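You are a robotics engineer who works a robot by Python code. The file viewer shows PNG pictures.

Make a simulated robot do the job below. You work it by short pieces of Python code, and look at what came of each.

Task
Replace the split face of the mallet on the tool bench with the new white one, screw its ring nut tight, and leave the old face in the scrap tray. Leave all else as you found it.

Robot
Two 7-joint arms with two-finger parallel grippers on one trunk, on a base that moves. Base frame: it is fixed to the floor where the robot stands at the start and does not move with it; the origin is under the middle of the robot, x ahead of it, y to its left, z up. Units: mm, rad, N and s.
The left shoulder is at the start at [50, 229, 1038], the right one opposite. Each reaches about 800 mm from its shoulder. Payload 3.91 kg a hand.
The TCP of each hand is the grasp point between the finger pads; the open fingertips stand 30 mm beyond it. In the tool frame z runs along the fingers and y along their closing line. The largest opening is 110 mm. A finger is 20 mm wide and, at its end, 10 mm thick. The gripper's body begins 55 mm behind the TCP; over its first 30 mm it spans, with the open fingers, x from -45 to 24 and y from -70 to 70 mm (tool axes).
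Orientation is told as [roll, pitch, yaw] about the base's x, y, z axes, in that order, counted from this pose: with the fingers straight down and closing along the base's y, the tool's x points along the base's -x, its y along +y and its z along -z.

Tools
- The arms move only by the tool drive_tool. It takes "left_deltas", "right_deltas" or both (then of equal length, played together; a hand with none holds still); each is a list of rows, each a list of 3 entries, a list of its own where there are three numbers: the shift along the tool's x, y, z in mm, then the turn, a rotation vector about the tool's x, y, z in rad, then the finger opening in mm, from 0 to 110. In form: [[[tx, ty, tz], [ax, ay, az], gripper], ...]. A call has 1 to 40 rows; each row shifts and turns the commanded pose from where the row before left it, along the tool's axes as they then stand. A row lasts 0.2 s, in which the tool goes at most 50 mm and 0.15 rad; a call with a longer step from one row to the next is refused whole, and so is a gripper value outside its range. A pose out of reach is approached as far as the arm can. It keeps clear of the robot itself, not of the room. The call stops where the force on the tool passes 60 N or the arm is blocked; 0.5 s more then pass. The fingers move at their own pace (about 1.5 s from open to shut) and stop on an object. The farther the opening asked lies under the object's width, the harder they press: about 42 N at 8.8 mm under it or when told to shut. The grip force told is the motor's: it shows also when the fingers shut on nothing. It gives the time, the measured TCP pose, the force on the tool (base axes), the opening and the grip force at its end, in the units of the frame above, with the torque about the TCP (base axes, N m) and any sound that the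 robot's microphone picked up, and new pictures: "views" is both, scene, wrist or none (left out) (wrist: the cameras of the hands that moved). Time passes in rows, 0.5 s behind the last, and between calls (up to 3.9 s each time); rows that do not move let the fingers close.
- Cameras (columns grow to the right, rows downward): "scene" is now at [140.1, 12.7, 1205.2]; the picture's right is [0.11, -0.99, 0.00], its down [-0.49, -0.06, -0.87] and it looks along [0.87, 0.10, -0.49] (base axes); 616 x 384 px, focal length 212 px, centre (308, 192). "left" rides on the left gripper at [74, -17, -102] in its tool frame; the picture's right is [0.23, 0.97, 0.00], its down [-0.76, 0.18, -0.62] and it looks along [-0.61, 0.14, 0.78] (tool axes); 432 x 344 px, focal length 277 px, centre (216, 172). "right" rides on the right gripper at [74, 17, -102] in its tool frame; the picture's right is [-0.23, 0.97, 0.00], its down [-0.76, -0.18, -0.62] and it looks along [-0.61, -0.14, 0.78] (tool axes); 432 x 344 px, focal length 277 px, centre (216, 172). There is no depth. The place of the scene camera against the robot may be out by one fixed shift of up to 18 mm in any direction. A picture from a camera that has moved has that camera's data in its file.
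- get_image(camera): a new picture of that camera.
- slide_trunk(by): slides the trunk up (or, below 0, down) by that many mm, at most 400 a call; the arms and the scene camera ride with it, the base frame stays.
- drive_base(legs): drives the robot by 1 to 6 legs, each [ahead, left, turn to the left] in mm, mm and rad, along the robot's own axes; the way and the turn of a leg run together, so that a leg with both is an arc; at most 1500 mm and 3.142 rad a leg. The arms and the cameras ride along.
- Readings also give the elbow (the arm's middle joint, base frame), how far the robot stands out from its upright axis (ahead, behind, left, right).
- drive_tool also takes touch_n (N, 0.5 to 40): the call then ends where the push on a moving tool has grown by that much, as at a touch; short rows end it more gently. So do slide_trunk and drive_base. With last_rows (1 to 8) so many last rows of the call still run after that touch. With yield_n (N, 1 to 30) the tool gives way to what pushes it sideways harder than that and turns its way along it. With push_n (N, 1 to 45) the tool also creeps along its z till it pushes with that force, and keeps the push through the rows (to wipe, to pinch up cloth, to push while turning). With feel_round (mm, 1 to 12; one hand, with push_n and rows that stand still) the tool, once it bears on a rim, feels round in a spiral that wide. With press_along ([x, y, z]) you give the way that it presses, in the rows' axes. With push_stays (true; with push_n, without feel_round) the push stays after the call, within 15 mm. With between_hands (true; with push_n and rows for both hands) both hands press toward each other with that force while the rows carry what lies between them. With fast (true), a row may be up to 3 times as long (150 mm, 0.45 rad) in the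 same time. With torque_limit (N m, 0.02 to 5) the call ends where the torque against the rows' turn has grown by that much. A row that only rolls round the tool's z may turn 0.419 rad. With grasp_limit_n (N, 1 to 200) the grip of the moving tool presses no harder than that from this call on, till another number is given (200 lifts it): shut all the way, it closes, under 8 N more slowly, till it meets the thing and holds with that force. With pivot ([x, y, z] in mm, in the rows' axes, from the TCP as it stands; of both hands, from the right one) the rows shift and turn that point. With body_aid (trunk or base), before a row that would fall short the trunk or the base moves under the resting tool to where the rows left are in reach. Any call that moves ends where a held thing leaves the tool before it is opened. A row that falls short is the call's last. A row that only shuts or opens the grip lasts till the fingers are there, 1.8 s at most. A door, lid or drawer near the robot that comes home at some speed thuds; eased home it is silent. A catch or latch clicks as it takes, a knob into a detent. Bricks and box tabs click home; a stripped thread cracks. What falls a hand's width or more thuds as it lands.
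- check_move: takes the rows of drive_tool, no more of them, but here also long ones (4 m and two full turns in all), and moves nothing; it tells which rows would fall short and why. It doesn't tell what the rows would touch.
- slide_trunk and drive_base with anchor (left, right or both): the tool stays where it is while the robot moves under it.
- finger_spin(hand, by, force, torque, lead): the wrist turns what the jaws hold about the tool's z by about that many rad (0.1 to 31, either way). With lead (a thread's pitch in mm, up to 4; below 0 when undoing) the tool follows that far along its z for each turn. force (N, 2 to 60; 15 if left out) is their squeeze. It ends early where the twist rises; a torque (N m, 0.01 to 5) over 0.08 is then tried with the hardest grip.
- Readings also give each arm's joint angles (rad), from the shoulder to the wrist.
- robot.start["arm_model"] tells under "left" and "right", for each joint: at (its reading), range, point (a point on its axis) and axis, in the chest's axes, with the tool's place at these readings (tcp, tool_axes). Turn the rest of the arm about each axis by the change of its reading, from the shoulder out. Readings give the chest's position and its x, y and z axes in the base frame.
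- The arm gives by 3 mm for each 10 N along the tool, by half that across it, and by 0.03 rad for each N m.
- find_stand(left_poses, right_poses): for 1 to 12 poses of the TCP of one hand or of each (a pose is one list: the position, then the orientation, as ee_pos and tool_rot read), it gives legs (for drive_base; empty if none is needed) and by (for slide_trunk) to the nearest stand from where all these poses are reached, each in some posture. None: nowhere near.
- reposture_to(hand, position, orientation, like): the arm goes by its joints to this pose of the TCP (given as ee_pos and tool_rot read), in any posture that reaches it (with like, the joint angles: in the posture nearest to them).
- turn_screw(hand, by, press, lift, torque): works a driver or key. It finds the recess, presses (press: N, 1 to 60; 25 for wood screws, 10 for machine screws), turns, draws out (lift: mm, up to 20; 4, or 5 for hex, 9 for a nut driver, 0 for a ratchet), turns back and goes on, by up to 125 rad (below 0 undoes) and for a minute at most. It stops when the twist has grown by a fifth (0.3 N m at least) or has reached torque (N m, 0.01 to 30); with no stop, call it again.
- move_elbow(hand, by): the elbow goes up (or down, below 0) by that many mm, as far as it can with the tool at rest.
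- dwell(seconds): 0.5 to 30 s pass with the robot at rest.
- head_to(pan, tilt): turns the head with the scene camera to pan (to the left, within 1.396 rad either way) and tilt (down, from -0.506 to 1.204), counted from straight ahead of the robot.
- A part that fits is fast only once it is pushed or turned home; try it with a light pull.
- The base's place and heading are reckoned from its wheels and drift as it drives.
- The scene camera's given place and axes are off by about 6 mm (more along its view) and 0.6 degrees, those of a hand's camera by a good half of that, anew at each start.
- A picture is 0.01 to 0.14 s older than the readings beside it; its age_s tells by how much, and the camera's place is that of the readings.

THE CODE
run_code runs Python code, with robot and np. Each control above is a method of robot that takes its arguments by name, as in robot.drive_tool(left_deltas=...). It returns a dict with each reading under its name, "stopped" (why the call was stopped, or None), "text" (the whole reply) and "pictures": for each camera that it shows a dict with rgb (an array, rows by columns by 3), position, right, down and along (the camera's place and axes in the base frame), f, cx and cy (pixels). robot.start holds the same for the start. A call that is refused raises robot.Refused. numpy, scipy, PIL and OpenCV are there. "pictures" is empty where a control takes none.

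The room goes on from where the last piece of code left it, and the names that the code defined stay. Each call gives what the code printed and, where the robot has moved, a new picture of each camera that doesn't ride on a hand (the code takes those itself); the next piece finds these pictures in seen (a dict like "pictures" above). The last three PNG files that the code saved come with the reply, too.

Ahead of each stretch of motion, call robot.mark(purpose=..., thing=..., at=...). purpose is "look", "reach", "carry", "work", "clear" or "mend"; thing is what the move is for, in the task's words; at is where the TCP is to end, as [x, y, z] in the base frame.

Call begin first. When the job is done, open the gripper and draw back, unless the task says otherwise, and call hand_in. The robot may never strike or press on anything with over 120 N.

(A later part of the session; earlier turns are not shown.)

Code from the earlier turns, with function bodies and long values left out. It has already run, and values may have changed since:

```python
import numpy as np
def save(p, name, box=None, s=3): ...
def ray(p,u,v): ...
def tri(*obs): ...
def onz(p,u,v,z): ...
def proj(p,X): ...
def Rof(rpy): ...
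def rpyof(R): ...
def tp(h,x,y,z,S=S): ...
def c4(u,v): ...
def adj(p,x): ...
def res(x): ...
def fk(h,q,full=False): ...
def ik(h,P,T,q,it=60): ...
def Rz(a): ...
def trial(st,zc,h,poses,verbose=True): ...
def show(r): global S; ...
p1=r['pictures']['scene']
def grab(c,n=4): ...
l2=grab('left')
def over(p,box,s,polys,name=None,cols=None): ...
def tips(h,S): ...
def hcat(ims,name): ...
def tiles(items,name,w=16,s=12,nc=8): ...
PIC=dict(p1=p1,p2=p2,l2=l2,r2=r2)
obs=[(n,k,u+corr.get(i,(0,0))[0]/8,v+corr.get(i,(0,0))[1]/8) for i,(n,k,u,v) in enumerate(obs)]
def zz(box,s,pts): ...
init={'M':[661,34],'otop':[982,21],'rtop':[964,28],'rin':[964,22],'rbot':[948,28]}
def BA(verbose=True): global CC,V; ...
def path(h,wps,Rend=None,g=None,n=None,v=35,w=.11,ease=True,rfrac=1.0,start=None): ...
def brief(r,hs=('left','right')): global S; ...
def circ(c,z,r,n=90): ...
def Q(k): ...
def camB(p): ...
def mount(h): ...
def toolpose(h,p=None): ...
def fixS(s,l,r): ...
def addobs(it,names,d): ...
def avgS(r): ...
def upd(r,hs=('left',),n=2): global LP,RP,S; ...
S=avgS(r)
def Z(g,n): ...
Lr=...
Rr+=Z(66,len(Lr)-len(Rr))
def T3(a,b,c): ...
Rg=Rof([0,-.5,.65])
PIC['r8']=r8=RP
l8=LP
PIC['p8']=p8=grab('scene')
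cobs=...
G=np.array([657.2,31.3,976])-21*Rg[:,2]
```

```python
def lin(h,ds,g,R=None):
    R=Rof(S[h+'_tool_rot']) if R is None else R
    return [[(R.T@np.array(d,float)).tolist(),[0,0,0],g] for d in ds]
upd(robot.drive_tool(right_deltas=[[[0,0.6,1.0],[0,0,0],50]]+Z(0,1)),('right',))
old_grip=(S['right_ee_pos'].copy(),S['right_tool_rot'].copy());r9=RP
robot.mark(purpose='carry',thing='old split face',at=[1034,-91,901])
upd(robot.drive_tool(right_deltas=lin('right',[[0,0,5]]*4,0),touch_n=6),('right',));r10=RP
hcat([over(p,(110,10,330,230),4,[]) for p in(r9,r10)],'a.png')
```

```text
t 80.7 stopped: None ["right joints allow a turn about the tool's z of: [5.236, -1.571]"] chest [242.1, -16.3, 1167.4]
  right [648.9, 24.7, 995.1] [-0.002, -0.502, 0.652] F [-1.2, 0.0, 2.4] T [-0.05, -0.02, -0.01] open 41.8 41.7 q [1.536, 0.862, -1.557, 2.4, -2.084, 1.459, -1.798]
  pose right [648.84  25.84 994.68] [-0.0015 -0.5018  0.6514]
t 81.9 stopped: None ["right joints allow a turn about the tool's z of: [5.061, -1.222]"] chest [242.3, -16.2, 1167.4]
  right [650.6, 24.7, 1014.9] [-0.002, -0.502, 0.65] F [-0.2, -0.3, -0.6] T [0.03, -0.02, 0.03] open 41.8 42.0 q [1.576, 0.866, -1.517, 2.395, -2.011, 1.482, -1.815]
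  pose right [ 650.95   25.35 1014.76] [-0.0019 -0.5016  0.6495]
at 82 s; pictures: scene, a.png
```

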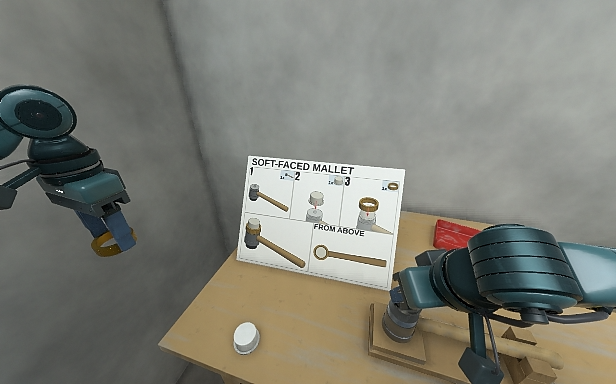

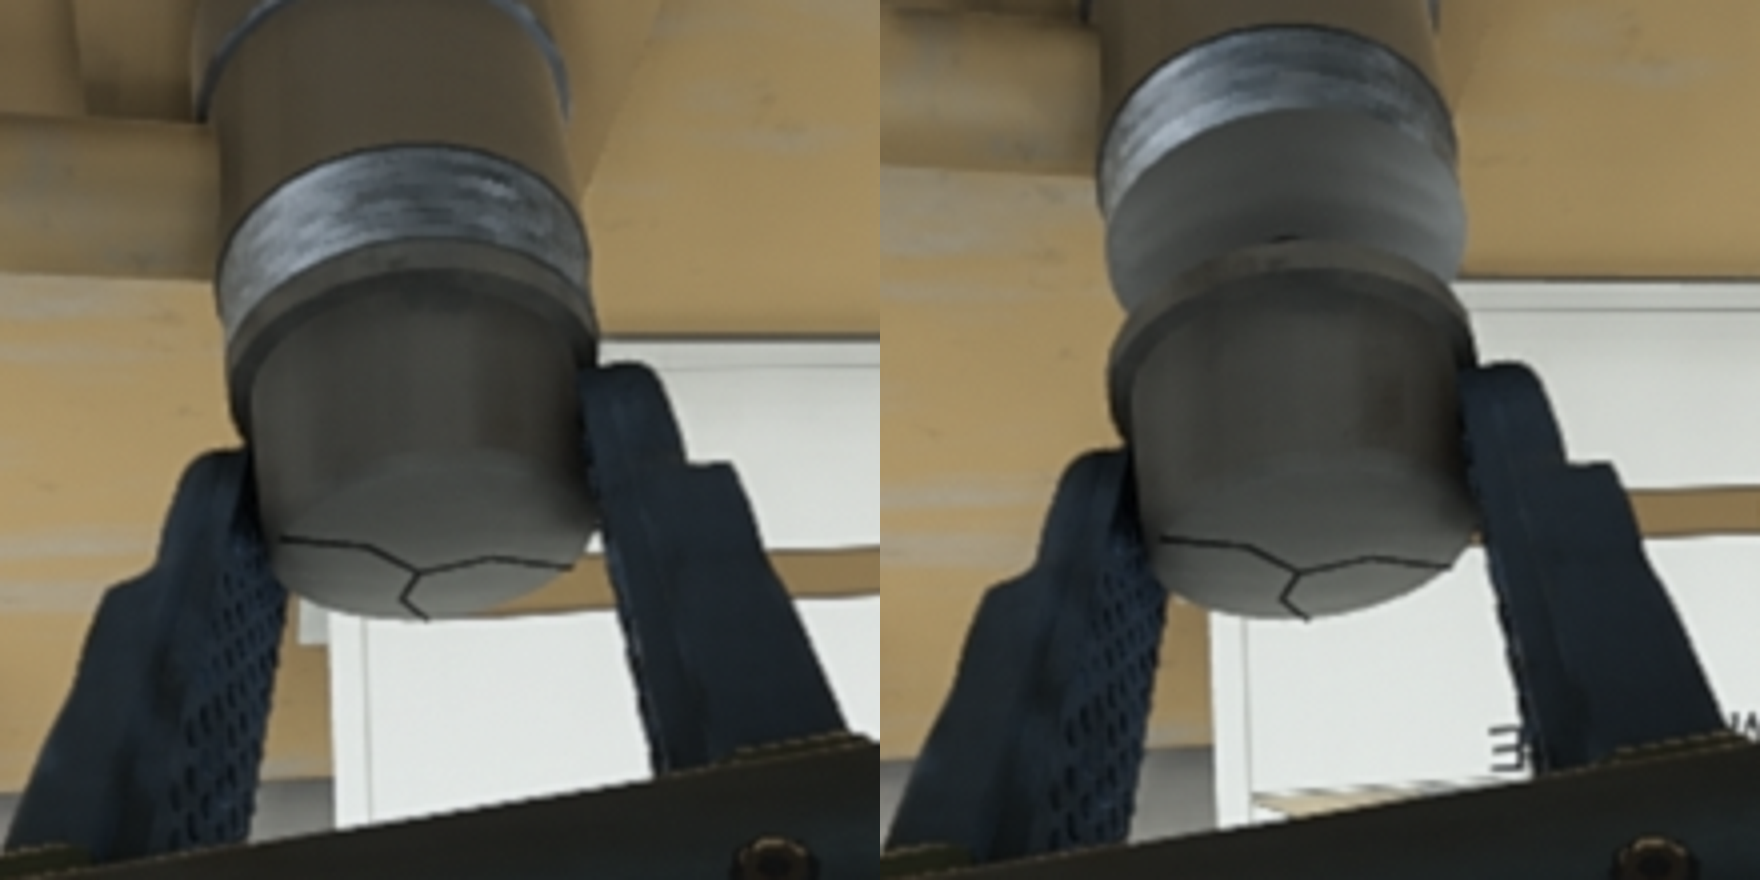

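```python
Rt=Rof([-.0015,-.5018,0.05])
rows=path('right',[[730,-50,1030],[880,-90,1020],[1010,-91,975],[1034,-91,935]],Rt,0,v=40,rfrac=.7)
c=robot.check_move(right_deltas=rows)['text'];print(c)
if c.startswith('every'):
    upd(robot.drive_tool(right_deltas=rows),('right',))
    PIC['p11']=p11=grab('scene')
    tr=[[986,-172,893],[982,-15,893],[1101,-11,893],[1104,-168,893],[986,-172,893]]
    over(adj(RP,CC[2]),(0,0,432,280),3,[tr,circ([1044,-91],864,25)],'a.png')
    over(Q('p11'),(360,280,440,370),10,[circ(V['M'],*V['fbot'])],'b.png')
```

```text
every row is in reach
t 85.2 stopped: None ["right joints allow a turn about the tool's z of: [5.585, -0.524]"] chest [243.3, -16.9, 1166.9]
  right [1033.9, -92.2, 930.7] [-0.006, -0.503, 0.049] F [0.8, 0.6, -0.3] T [0.0, 0.01, 0.04] open 41.8 42.4 q [1.428, 0.658, -1.529, 0.85, -1.937, 1.052, -2.466]
  pose right [1034.17  -91.17  930.67] [-0.0051 -0.5033  0.0494]
at 85 s; pictures: scene, a.png, b.png
```

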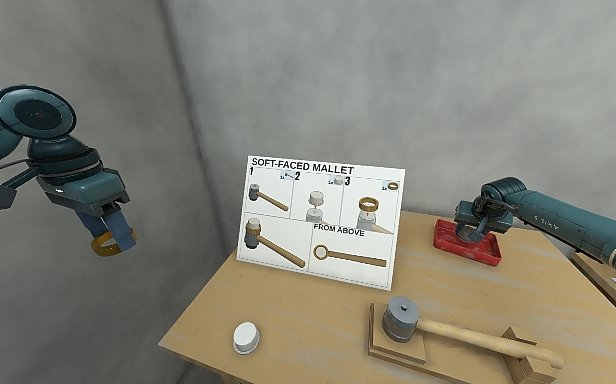

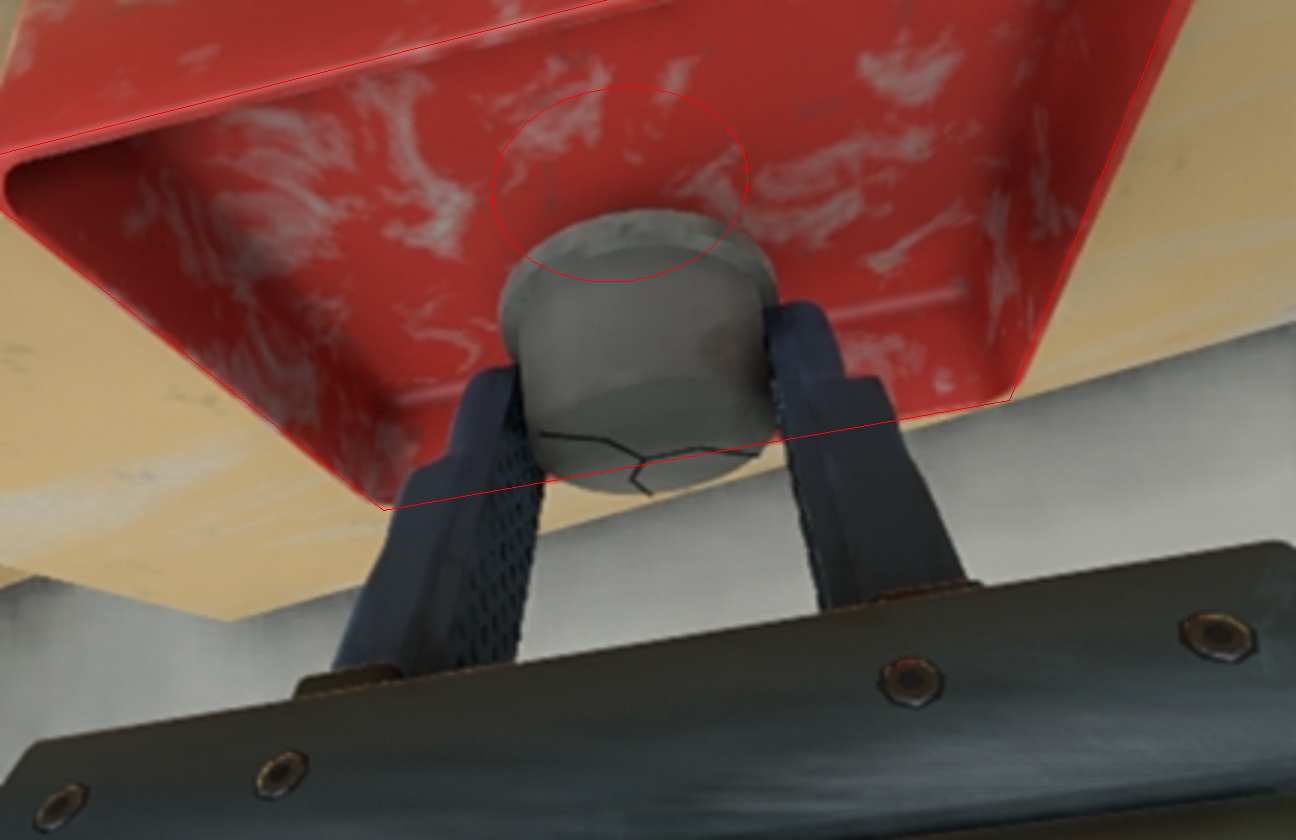

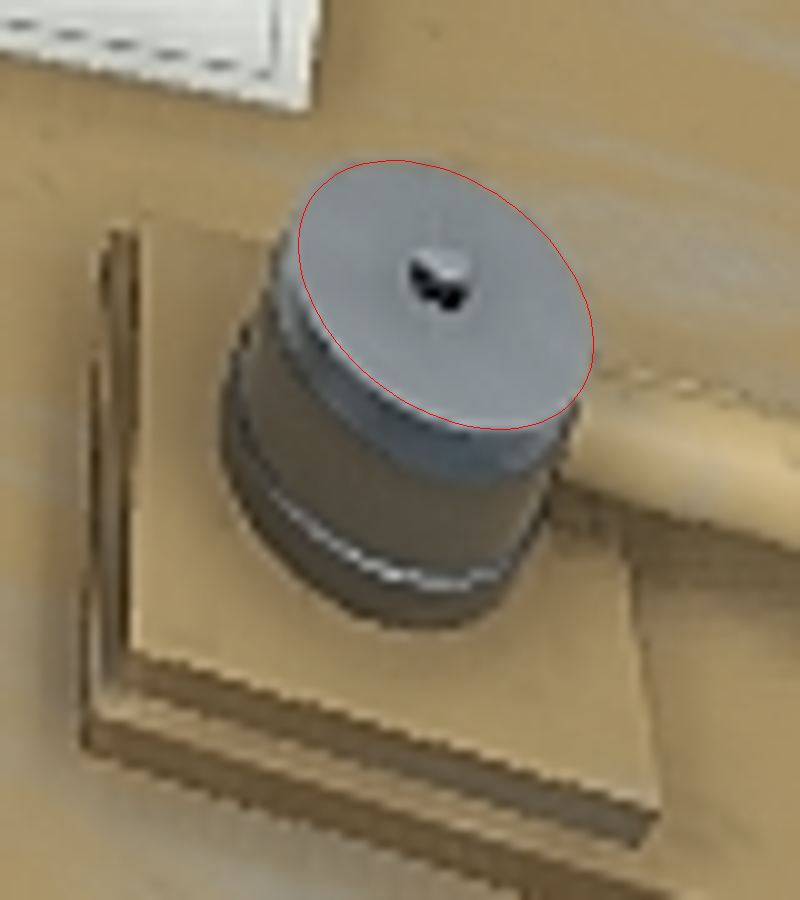

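```python
upd(robot.drive_tool(right_deltas=lin('right',[[0,0,-5]]*4+[[0,0,-3]]*7,0),touch_n=2.5),('right',))
save(RP,'a.png',(0,0,432,280),2)
hcat([over(p11,(225,315,270,360),12,[]),over(p1,(212,274,257,319),12,[]),over(l2,(216,24,266,74),12,[])],'b.png')
```

```text
t 87.5 stopped: stopped in row 9 (right hand): the force on the tool changed by as much as was asked; the commanded pose now lies on the row's line, as far along as the tool got ["right joints allow a turn about the tool's z of: [5.585, -0.524]", "stopped in row 9 (right hand): the force on the tool changed by as much as was asked; the commanded pose now lies on the row's line, as far along as the tool got"] chest [243.3, -16.9, 1166.9]
  right [1032.7, -90.1, 902.8] [-0.003, -0.504, 0.05] F [-0.3, 0.3, -0.2] T [-0.01, 0.02, 0.0] open 41.8 42.1 q [1.382, 0.635, -1.534, 0.81, -1.943, 0.998, -2.466]
  pose right [1033.73  -90.32  902.39] [-0.0037 -0.5039  0.0504]
at 88 s; pictures: scene, a.png, b.png
```

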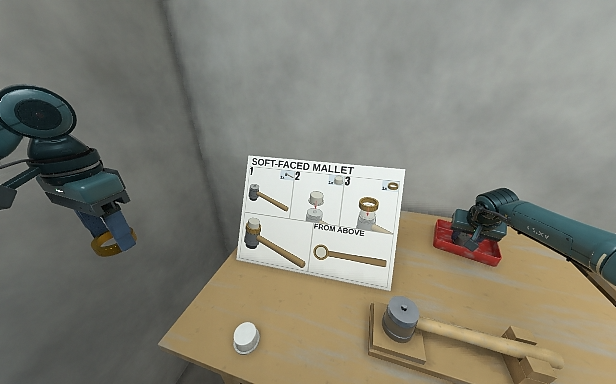

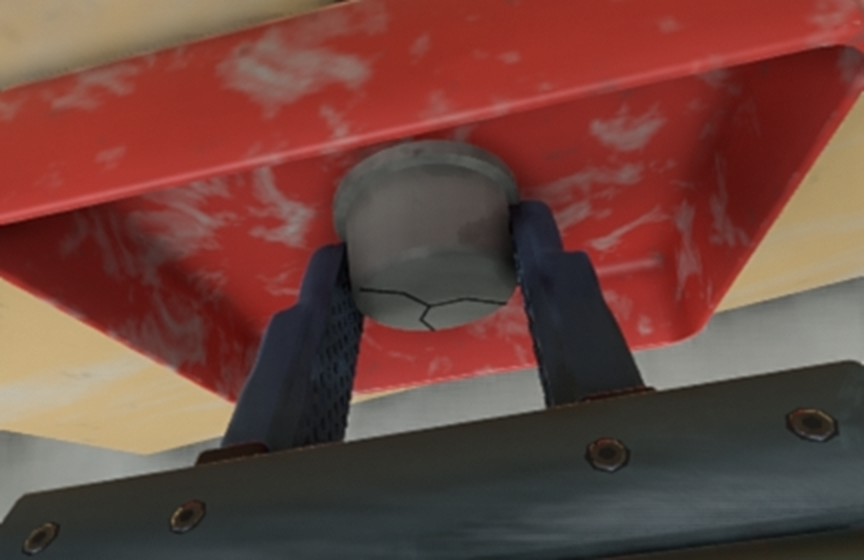

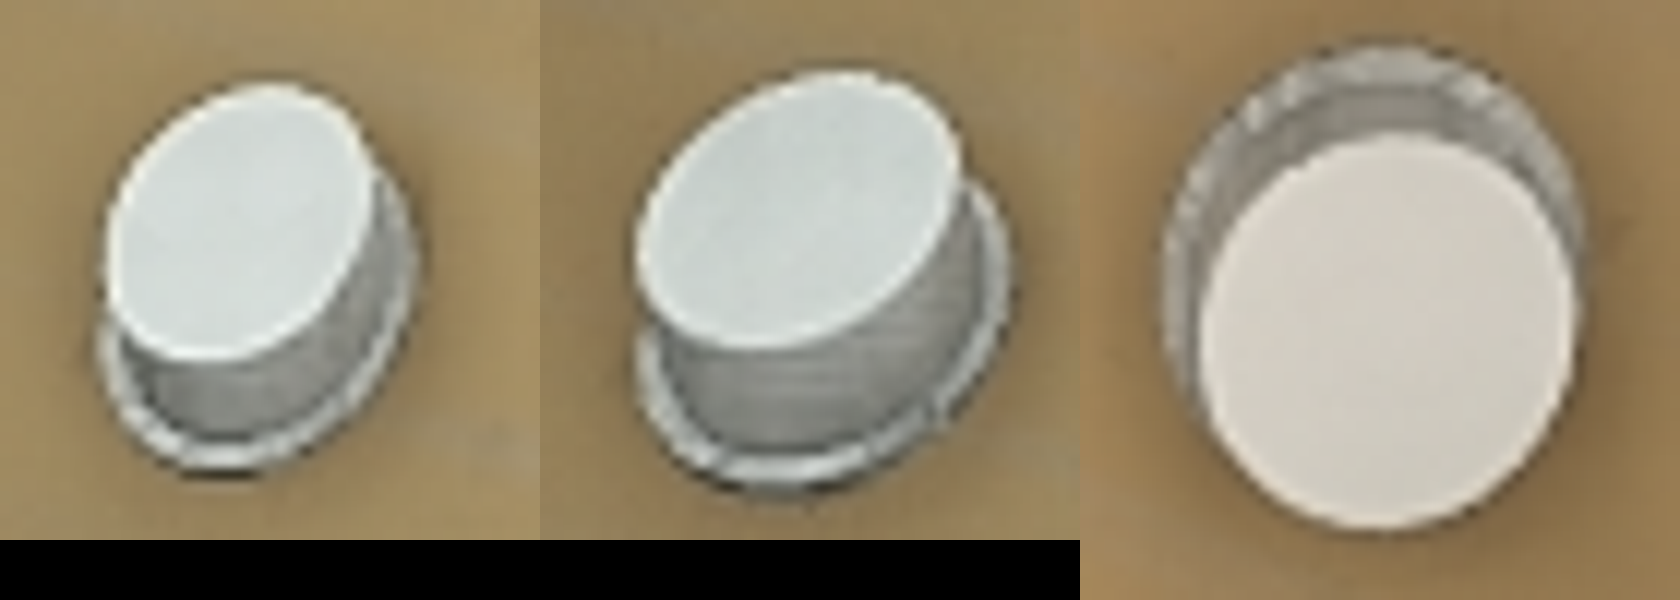

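```python
print(onz(Q('l2'),216+308/12,24+331/12,889),onz(Q('p11'),225+240/12,315+222/12,889),onz(Q('p1'),212+258/12,274+210/12,889))
N=onz(Q('l2'),216+308/12,24+331/12,889)
Rn=Rof([0,0,.9])
rows=path('right',[[1020,-91,960],[880,-90,1022],[720,-50,1042],[590,80,1032],[505,255,985],[N[0],N[1],945]],Rn,62,v=44,rfrac=.8)
c=robot.check_move(right_deltas=rows)['text'];print(c)
if c.startswith('every'):
    robot.mark(purpose='clear',thing='old split face',at=[1034,-91,903])
    upd(robot.drive_tool(right_deltas=Z(62,1)),('right',));save(RP,'b.png',(0,0,432,280),2)
    robot.mark(purpose='reach',thing='new white face',at=[float(N[0]),float(N[1]),900])
    r=robot.drive_tool(right_deltas=rows);upd(r,('right',),4);print(r['right_elbow'])
    PIC['r12']=r12=RP
    over(Q('r12'),(110,10,310,190),6,[circ(N,889,21.3),circ(N,862,25)]+tips('right',RP['S']),'a.png')
```

```text
[493.2 281.4 889. ] [492.2 279.8 889. ] [492.  279.2 889. ]
every row is in reach
t 88.3 stopped: None ['left_mean force: [0.0, 0.21, -0.37]', 'right_mean force: [-0.16, 0.0, 0.19]', "right joints allow a turn about the tool's z of: [5.585, -0.524]"] chest [243.3, -16.9, 1166.9]
  right [1032.7, -90.1, 902.8] [-0.003, -0.504, 0.05] F [0.0, -0.2, 1.0] T [0.01, 0.04, -0.02] open 62.2 0.2 q [1.382, 0.635, -1.534, 0.81, -1.943, 1.0, -2.466]
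  pose right [1033.73  -90.27  902.38] [-0.0037 -0.5039  0.0504]
t 92.9 stopped: None ["right joints allow a turn about the tool's z of: [5.061, -0.873]"] chest [243.3, -16.8, 1166.5]
  right [492.9, 281.4, 947.6] [0.005, 0.006, 0.898] F [0.6, 0.2, 0.4] T [0.01, -0.05, 0.04] open 62.2 0.1 q [1.525, -0.239, -1.618, 1.372, -1.602, 1.524, -1.993]
  pose right [493.25 281.77 947.73] [0.0045 0.0056 0.8979]
[614.8, 7.0, 1153.4]
at 93 s; pictures: scene, b.png, a.png
```

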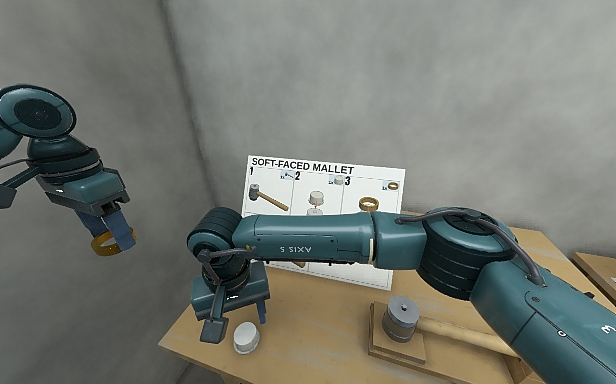

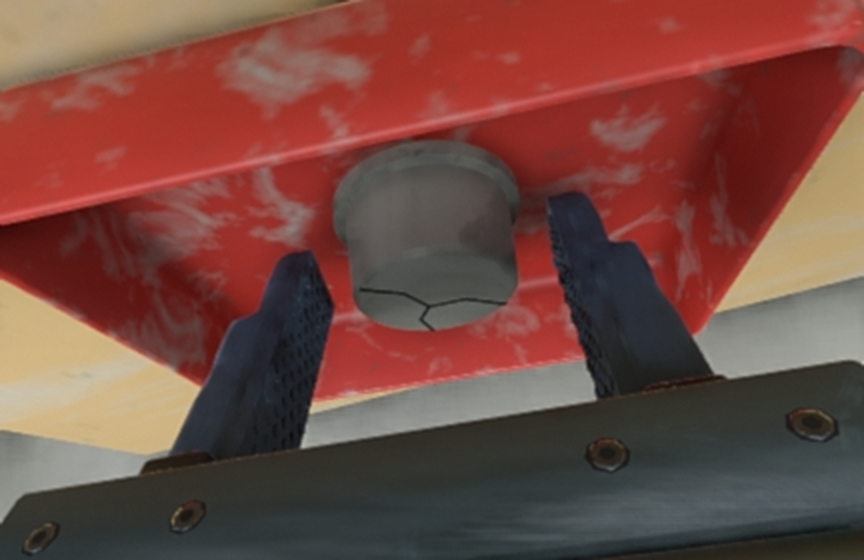

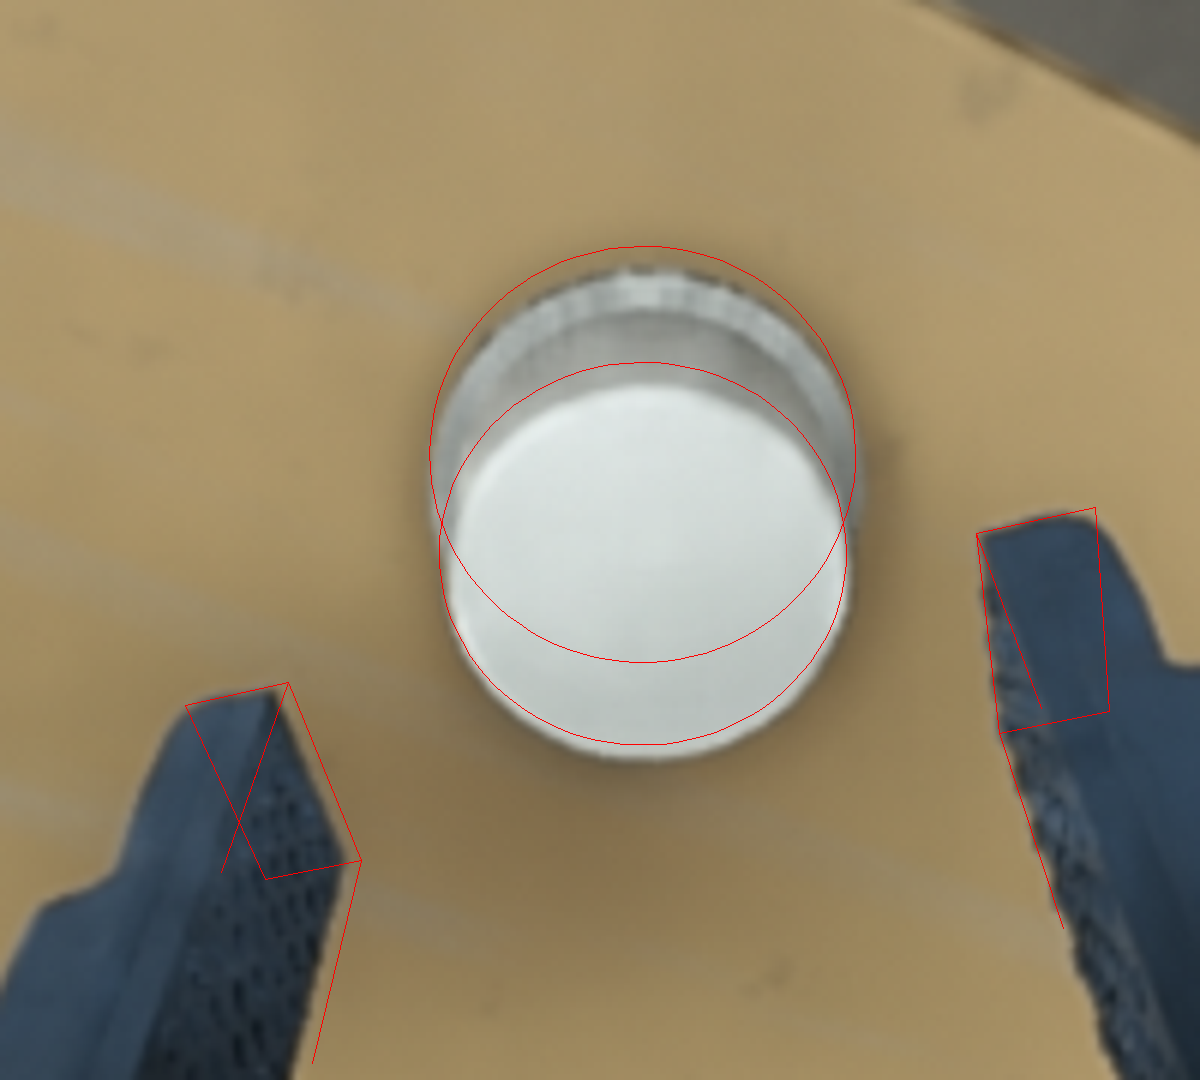

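```python
N=onz(Q('r12'),110+649/6,10+572/6,889)+(onz(Q('r12'),*proj(Q('r12'),N),889)-onz(Q('r12'),110+643/6,10+553.5/6,889));print(N)
N=N+(S['right_ee_pos']-RP['S']['right_ee_pos'])
upd(robot.drive_tool(right_deltas=path('right',[[N[0],N[1],900]],Rn,54,v=22)),('right',))
r13=RP
ax=lambda h,s,z:[[tp(h,x,0,z,s) for x in(-25,25)],[tp(h,0,y,z,s) for y in(-25,25)]]
def tcirc(h,s,z,r,c=(0,0)): return [tp(h,c[0]+r*np.cos(a),c[1]+r*np.sin(a),z,s) for a in np.linspace(0,6.2832,60)]
over(adj(RP,CC[2]),(110,50,330,230),5,[tcirc('right',RP['S'],S['right_ee_pos'][2]-889,21.3),tcirc('right',RP['S'],S['right_ee_pos'][2]-862,25)],'a.png')
```

```text
[494.5 283.2 889. ]
t 94.4 stopped: None ["right joints allow a turn about the tool's z of: [5.061, -0.873]"] chest [243.3, -16.9, 1166.5]
  right [494.4, 281.7, 901.4] [0.003, -0.003, 0.898] F [0.0, 0.2, -1.0] T [-0.02, 0.04, -0.01] open 54.0 0.0 q [1.454, -0.244, -1.695, 1.347, -1.663, 1.447, -2.004]
  pose right [495.21 282.33 901.18] [ 0.0035 -0.0037  0.8978]
at 94 s; pictures: scene, a.png
```

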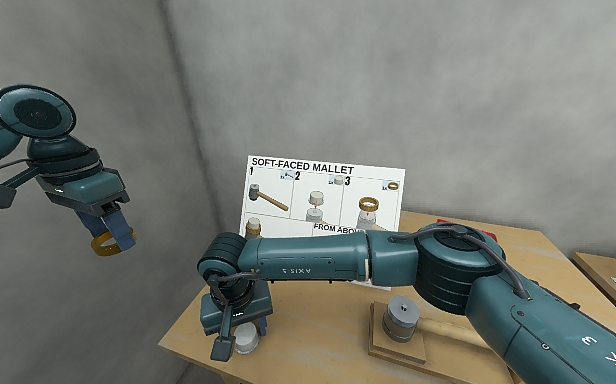

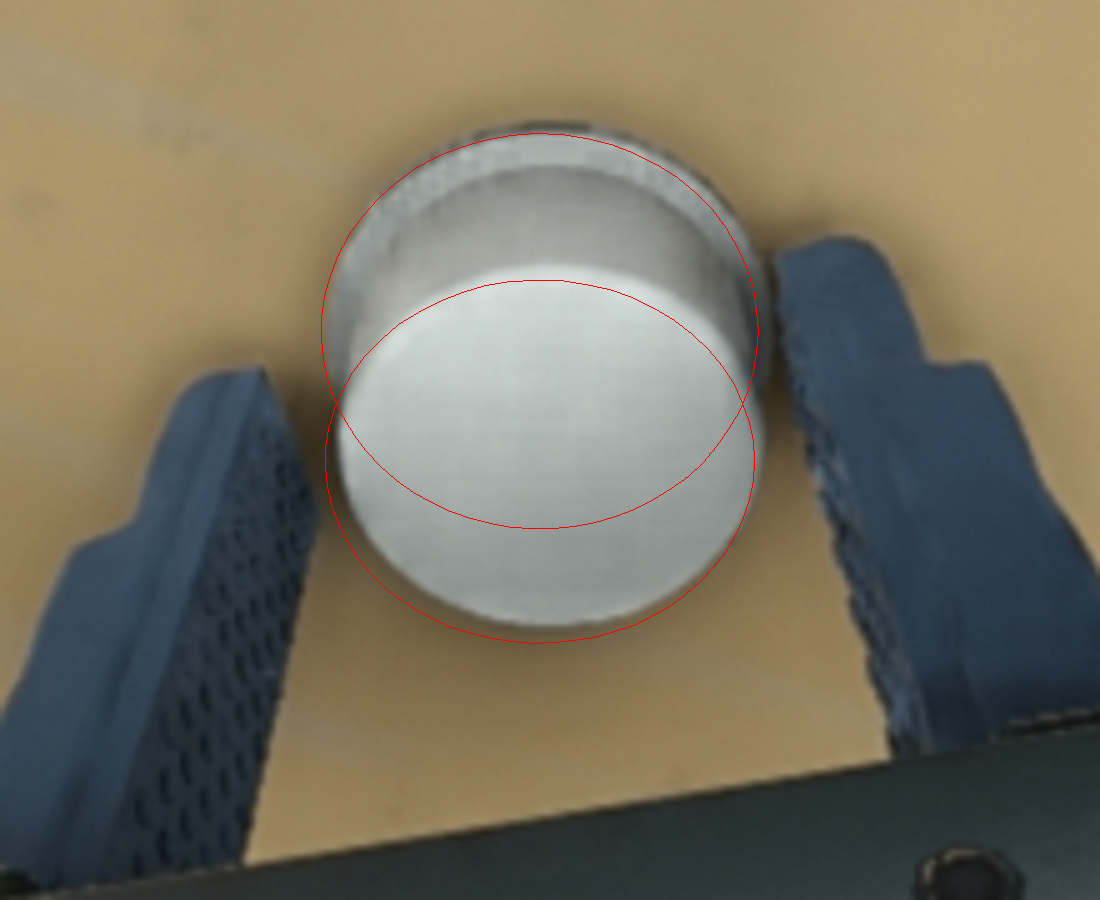

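```python
upd(robot.drive_tool(right_deltas=[[[1.4,1.3,0.5],[0,0,0],50]]+Z(0,1)),('right',));r14=RP
new_grip=(S['right_ee_pos'].copy(),S['right_tool_rot'].copy())
if 38<S['right_opening']<45:
    Rp=Rz(-0.3)@Rof(new_grip[1]);zs=new_grip[0][2]-862+956.4
    robot.mark(purpose='carry',thing='new white face',at=[657,31.2,float(zs)])
    rows=path('right',[[503,272,950],[580,145,1015],[657,31.2,zs+24]],Rp,0,v=36)
    upd(robot.drive_tool(right_deltas=rows),('right',),4)
    PIC['r15']=r15=RP;PIC['p15']=p15=grab('scene')
    over(Q('r15'),(130,20,310,200),6,[circ(V['M'],*V['fbot']),circ(V['M'],*V['tbot']),tcirc('right',RP['S'],new_grip[0][2]-889,21.3),tcirc('right',RP['S'],new_grip[0][2]-862,25)],'a.png',cols=[(255,0,0)]*2+[(0,200,0)]*2)
    save(p15,'b.png',(350,230,470,370),7)
```

```text
t 95.4 stopped: None ["right joints allow a turn about the tool's z of: [5.061, -0.873]"] chest [243.3, -16.9, 1166.5]
  right [493.6, 280.6, 901.5] [0.005, -0.004, 0.898] F [0.0, -0.2, 0.4] T [0.02, 0.03, 0.01] open 42.2 42.4 q [1.454, -0.243, -1.696, 1.356, -1.665, 1.447, -1.995]
  pose right [493.89 281.64 901.07] [ 0.005  -0.0048  0.8982]
t 98.2 stopped: None ["right joints allow a turn about the tool's z of: [5.061, -0.873]"] chest [243.3, -16.9, 1166.5]
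  right [652.7, 34.1, 1021.1] [-0.003, -0.008, 0.598] F [0.5, 0.0, -0.6] T [0.0, 0.01, -0.02] open 42.2 41.5 q [1.625, 0.689, -1.484, 2.012, -1.491, 1.662, -1.979]
  pose right [ 653.12   35.14 1020.16] [-0.0037 -0.009   0.5988]
at 98 s; pictures: scene, a.png, b.png
```

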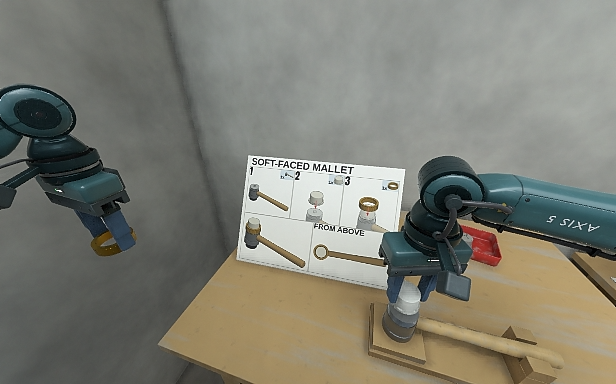

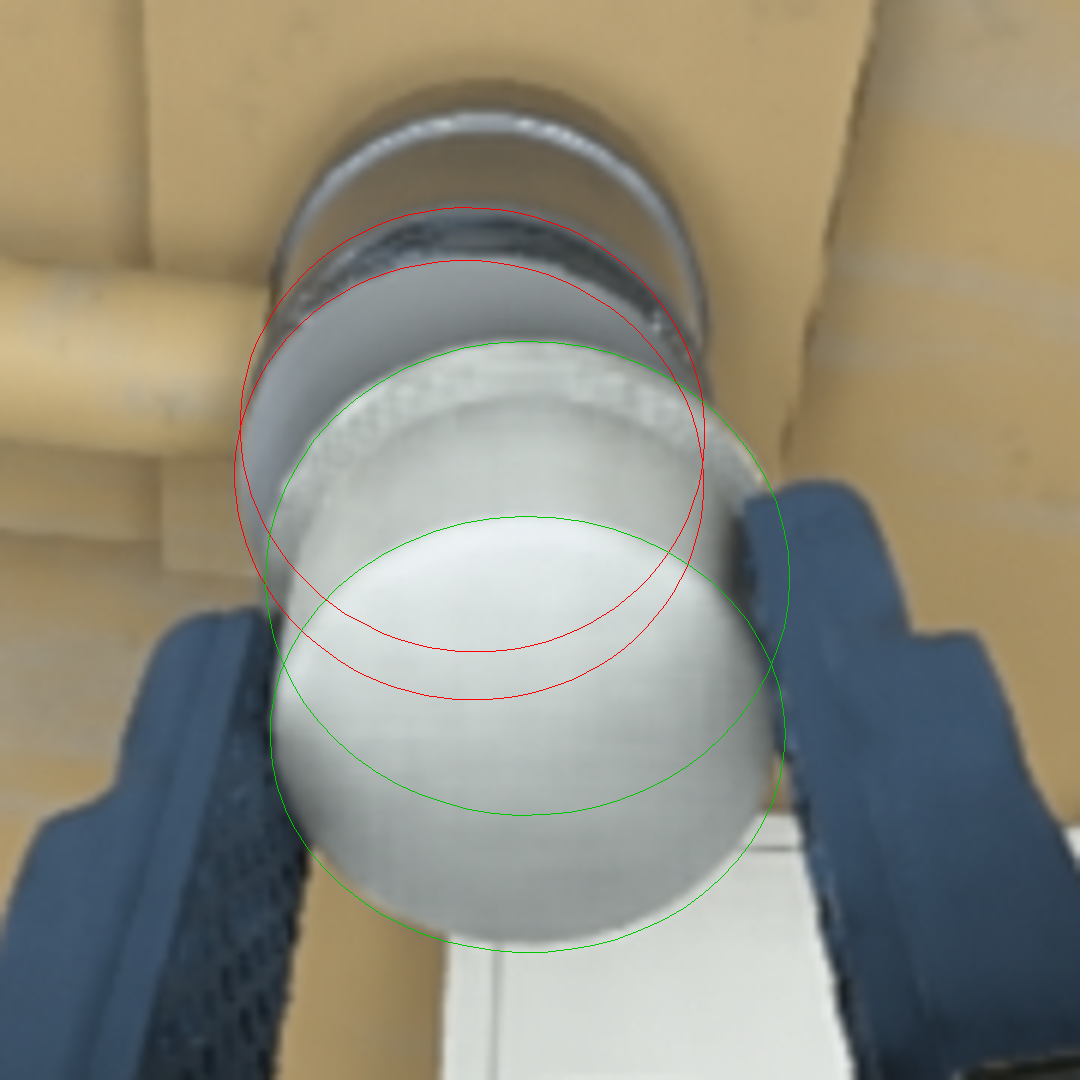

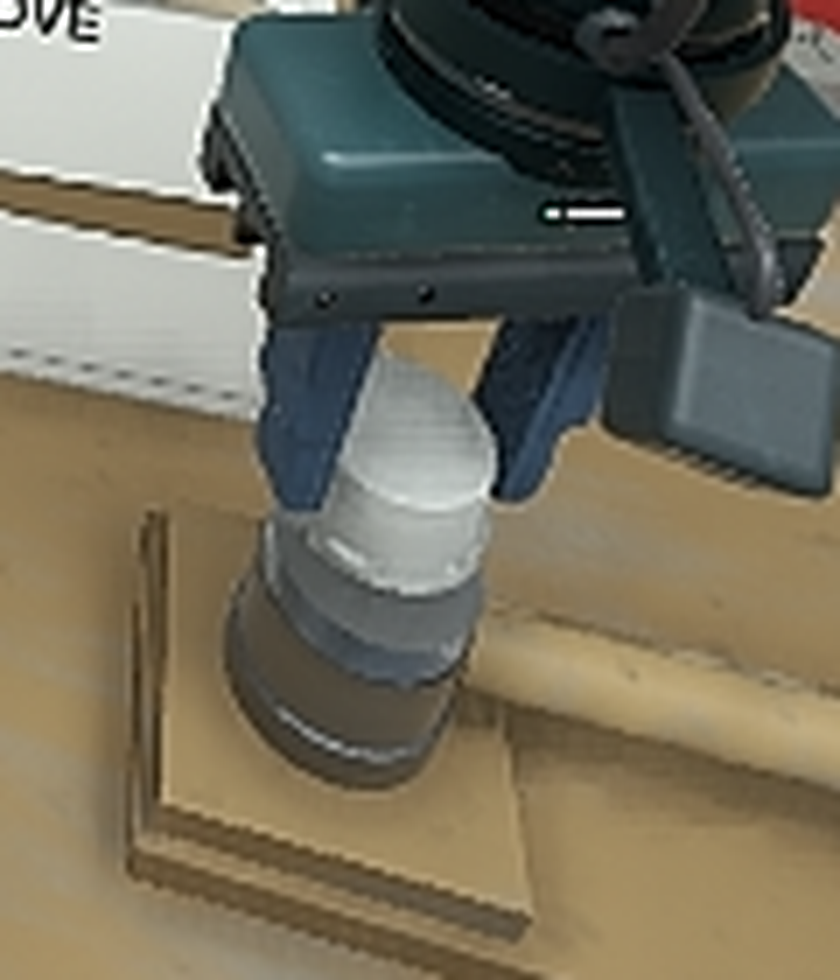

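```python
Rp=Rof([.002,-.003,.6])
upd(robot.drive_tool(right_deltas=path('right',[[656.3,30.6,zs+11]],Rp,0,n=2)),('right',),4)
PIC['r16']=r16=RP
def vcirc(s,z,r): return circ(s['right_ee_pos'],z,r)
over(Q('r16'),(155,35,280,135),9,[vcirc(RP['S'],*V['fbot']),vcirc(RP['S'],*V['tbot']),tcirc('right',RP['S'],new_grip[0][2]-862,25)],'a.png',cols=[(255,0,0)]*2+[(0,200,0)]*2)
```

```text
t 99.0 stopped: None ["right joints allow a turn about the tool's z of: [5.061, -0.873]"] chest [243.4, -16.8, 1166.5]
  right [657.0, 30.0, 1007.7] [0.004, 0.001, 0.6] F [0.2, 1.3, 0.2] T [-0.01, 0.0, 0.04] open 42.2 41.9 q [1.597, 0.71, -1.496, 2.011, -1.511, 1.642, -2.005]
  pose right [ 658.05   30.55 1007.71] [0.0039 0.0013 0.5997]
at 99 s; pictures: scene, a.png
```

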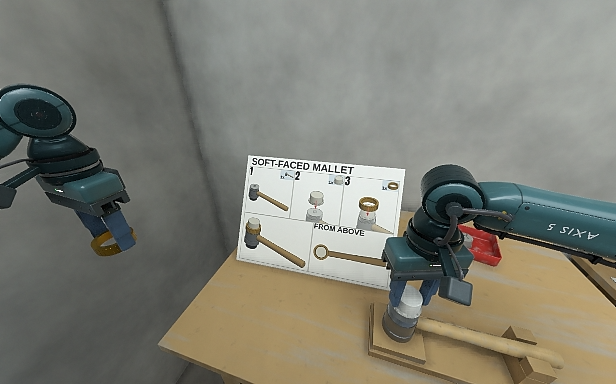

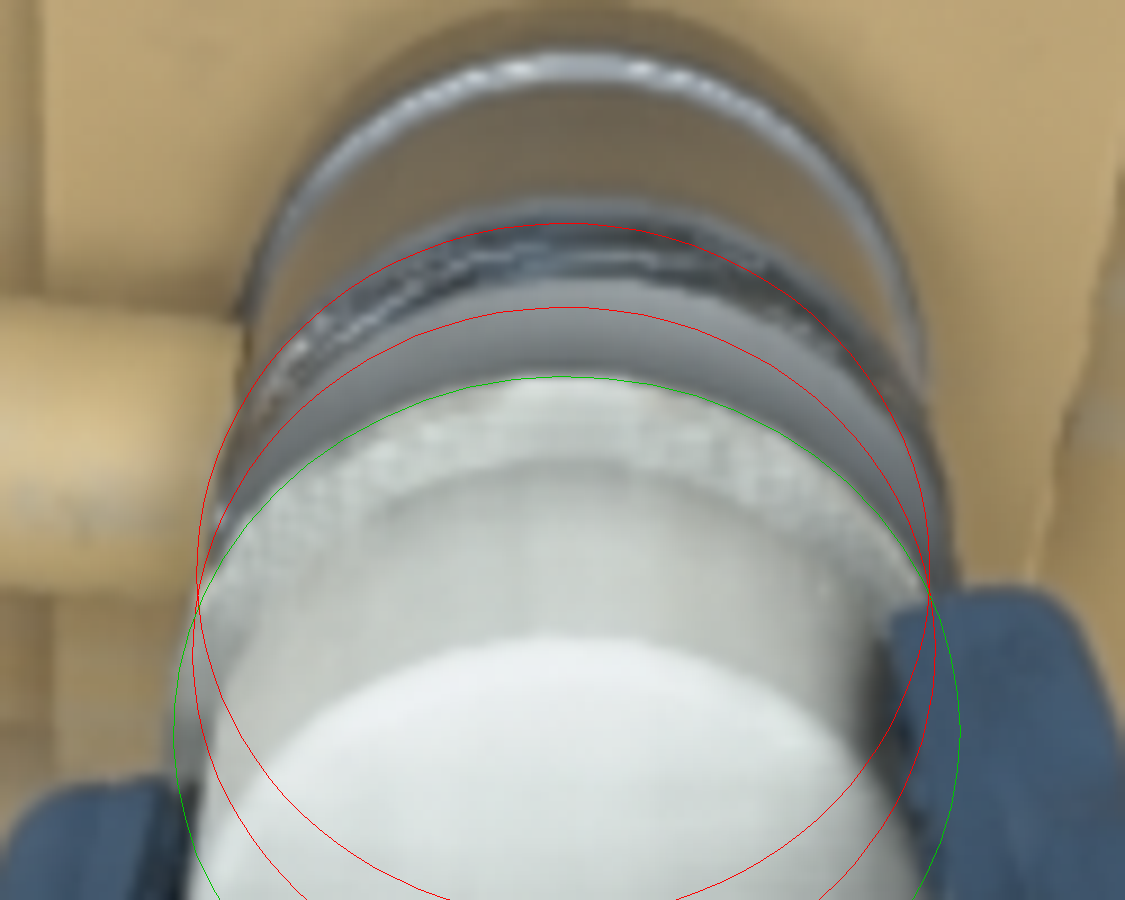

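```python
upd(robot.drive_tool(right_deltas=lin('right',[[-1.8,.4,-2]]+[[0,0,-1.5]]*9,0),touch_n=4),('right',),4)
PIC['r17']=r17=RP;print(zs)
over(Q('r17'),(155,35,280,135),9,[vcirc(RP['S'],*V['fbot']),vcirc(RP['S'],*V['tbot']),tcirc('right',RP['S'],new_grip[0][2]-862,25)],'a.png',cols=[(255,0,0)]*2+[(0,200,0)]*2)
save(grab('scene'),'b.png',(350,230,470,370),7)
```

```text
t 100.6 stopped: stopped in row 5 (right hand): the force on the tool changed by as much as was asked; the commanded pose now lies on the row's line, as far along as the tool got ["right joints allow a turn about the tool's z of: [5.061, -0.873]", "stopped in row 5 (right hand): the force on the tool changed by as much as was asked; the commanded pose now lies on the row's line, as far along as the tool got"] chest [243.2, -16.6, 1166.4]
  right [656.7, 28.5, 1003.3] [0.008, -0.003, 0.6] F [-0.5, 2.5, 0.1] T [0.08, -0.01, 0.0] open 42.2 41.9 q [1.588, 0.717, -1.497, 2.019, -1.52, 1.632, -2.004]
  pose right [ 657.11   29.98 1003.12] [ 0.009  -0.0029  0.5997]
995.4652785706497
at 101 s; pictures: scene, a.png, b.png
```

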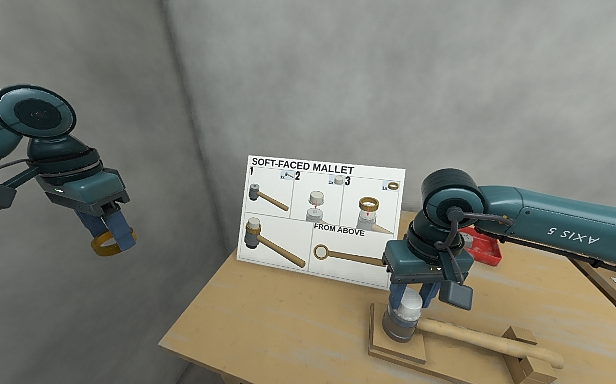

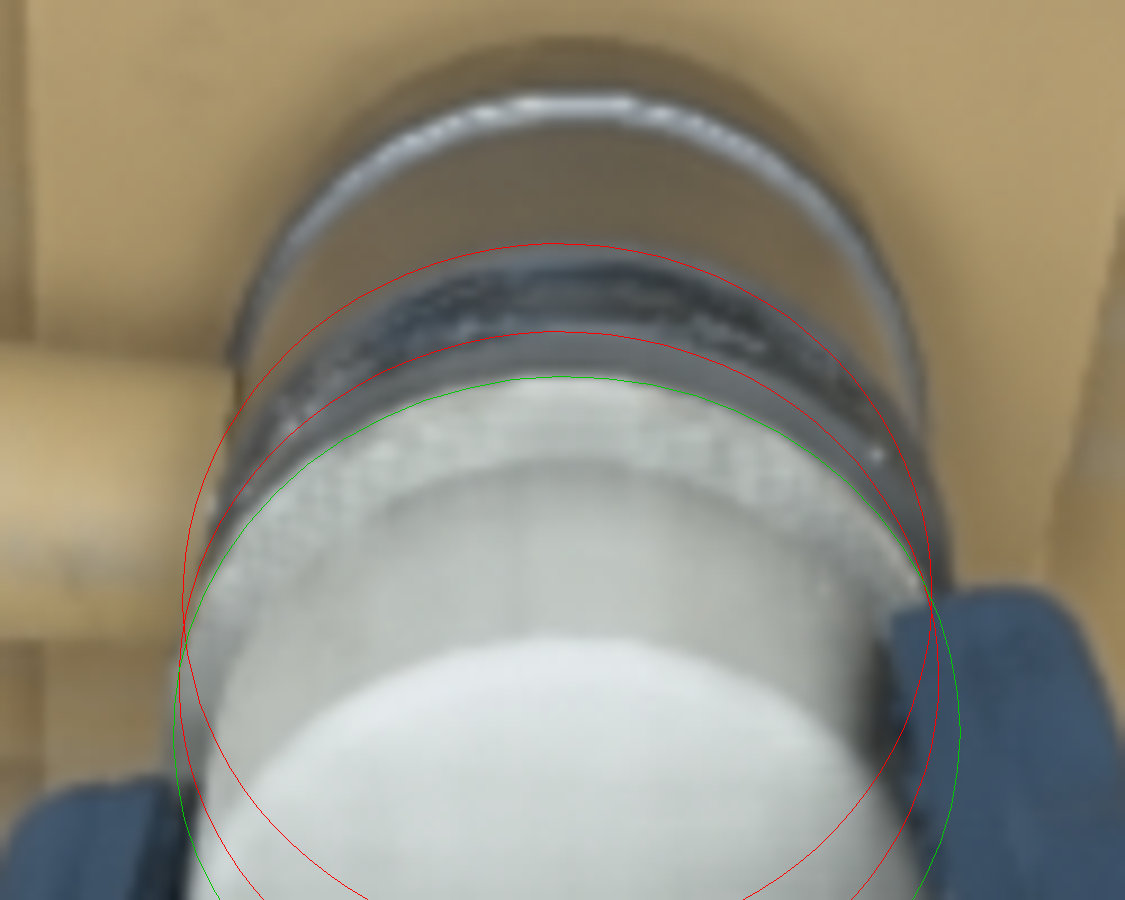

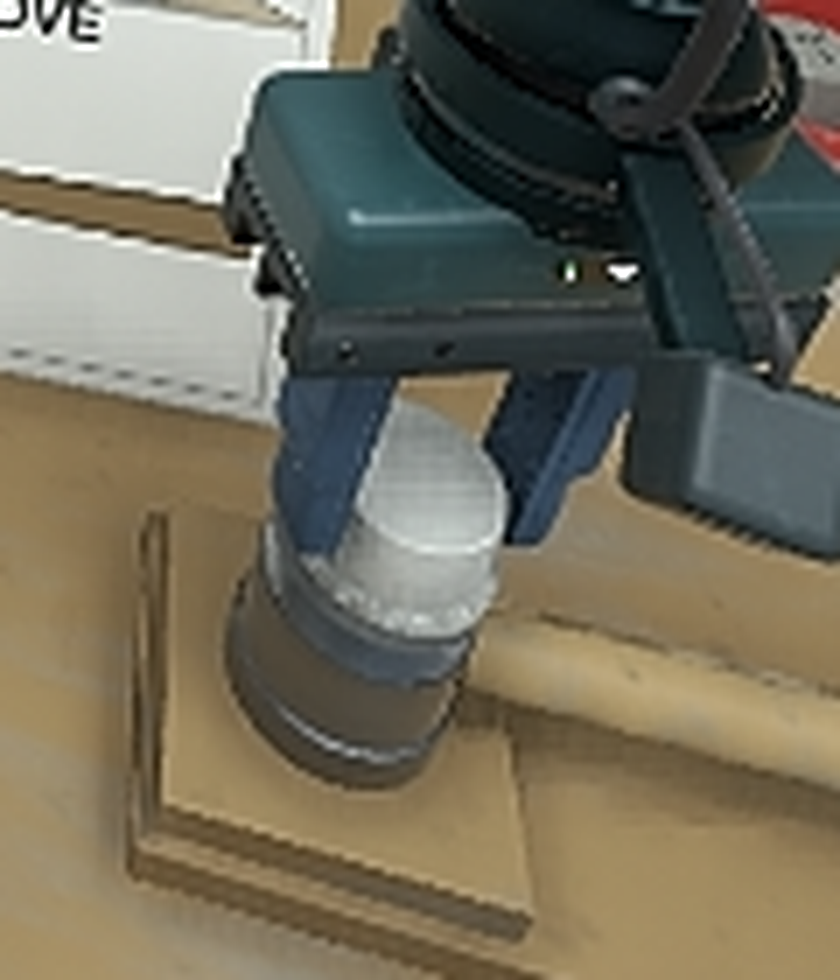

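```python
upd(robot.drive_tool(right_deltas=lin('right',[[-.7,1.7,0]]+[[0,0,-1.5]]*8,0),touch_n=8),('right',),4)
PIC['r18']=r18=RP;print(zs)
over(Q('r18'),(155,35,280,135),9,[vcirc(RP['S'],*V['fbot']),vcirc(RP['S'],*V['tbot']),tcirc('right',RP['S'],new_grip[0][2]-862,25)],'a.png',cols=[(255,0,0)]*2+[(0,200,0)]*2)
save(grab('scene'),'b.png',(350,230,470,370),7)
```

```text
t 102.9 stopped: stopped in row 9 (right hand): the force on the tool changed by as much as was asked; the commanded pose now lies on the row's line, as far along as the tool got ["right joints allow a turn about the tool's z of: [4.887, -0.873]", "stopped in row 9 (right hand): the force on the tool changed by as much as was asked; the commanded pose now lies on the row's line, as far along as the tool got"] chest [243.3, -16.8, 1166.4]
  right [655.5, 30.0, 998.4] [0.005, -0.001, 0.601] F [-0.9, 0.3, 0.2] T [0.09, 0.0, -0.02] open 42.5 41.6 q [1.576, 0.712, -1.504, 2.019, -1.536, 1.627, -1.998]
  pose right [655.55  30.6  997.9 ] [ 0.0049 -0.0011  0.6   ]
995.4652785706497
at 103 s; pictures: scene, a.png, b.png
```

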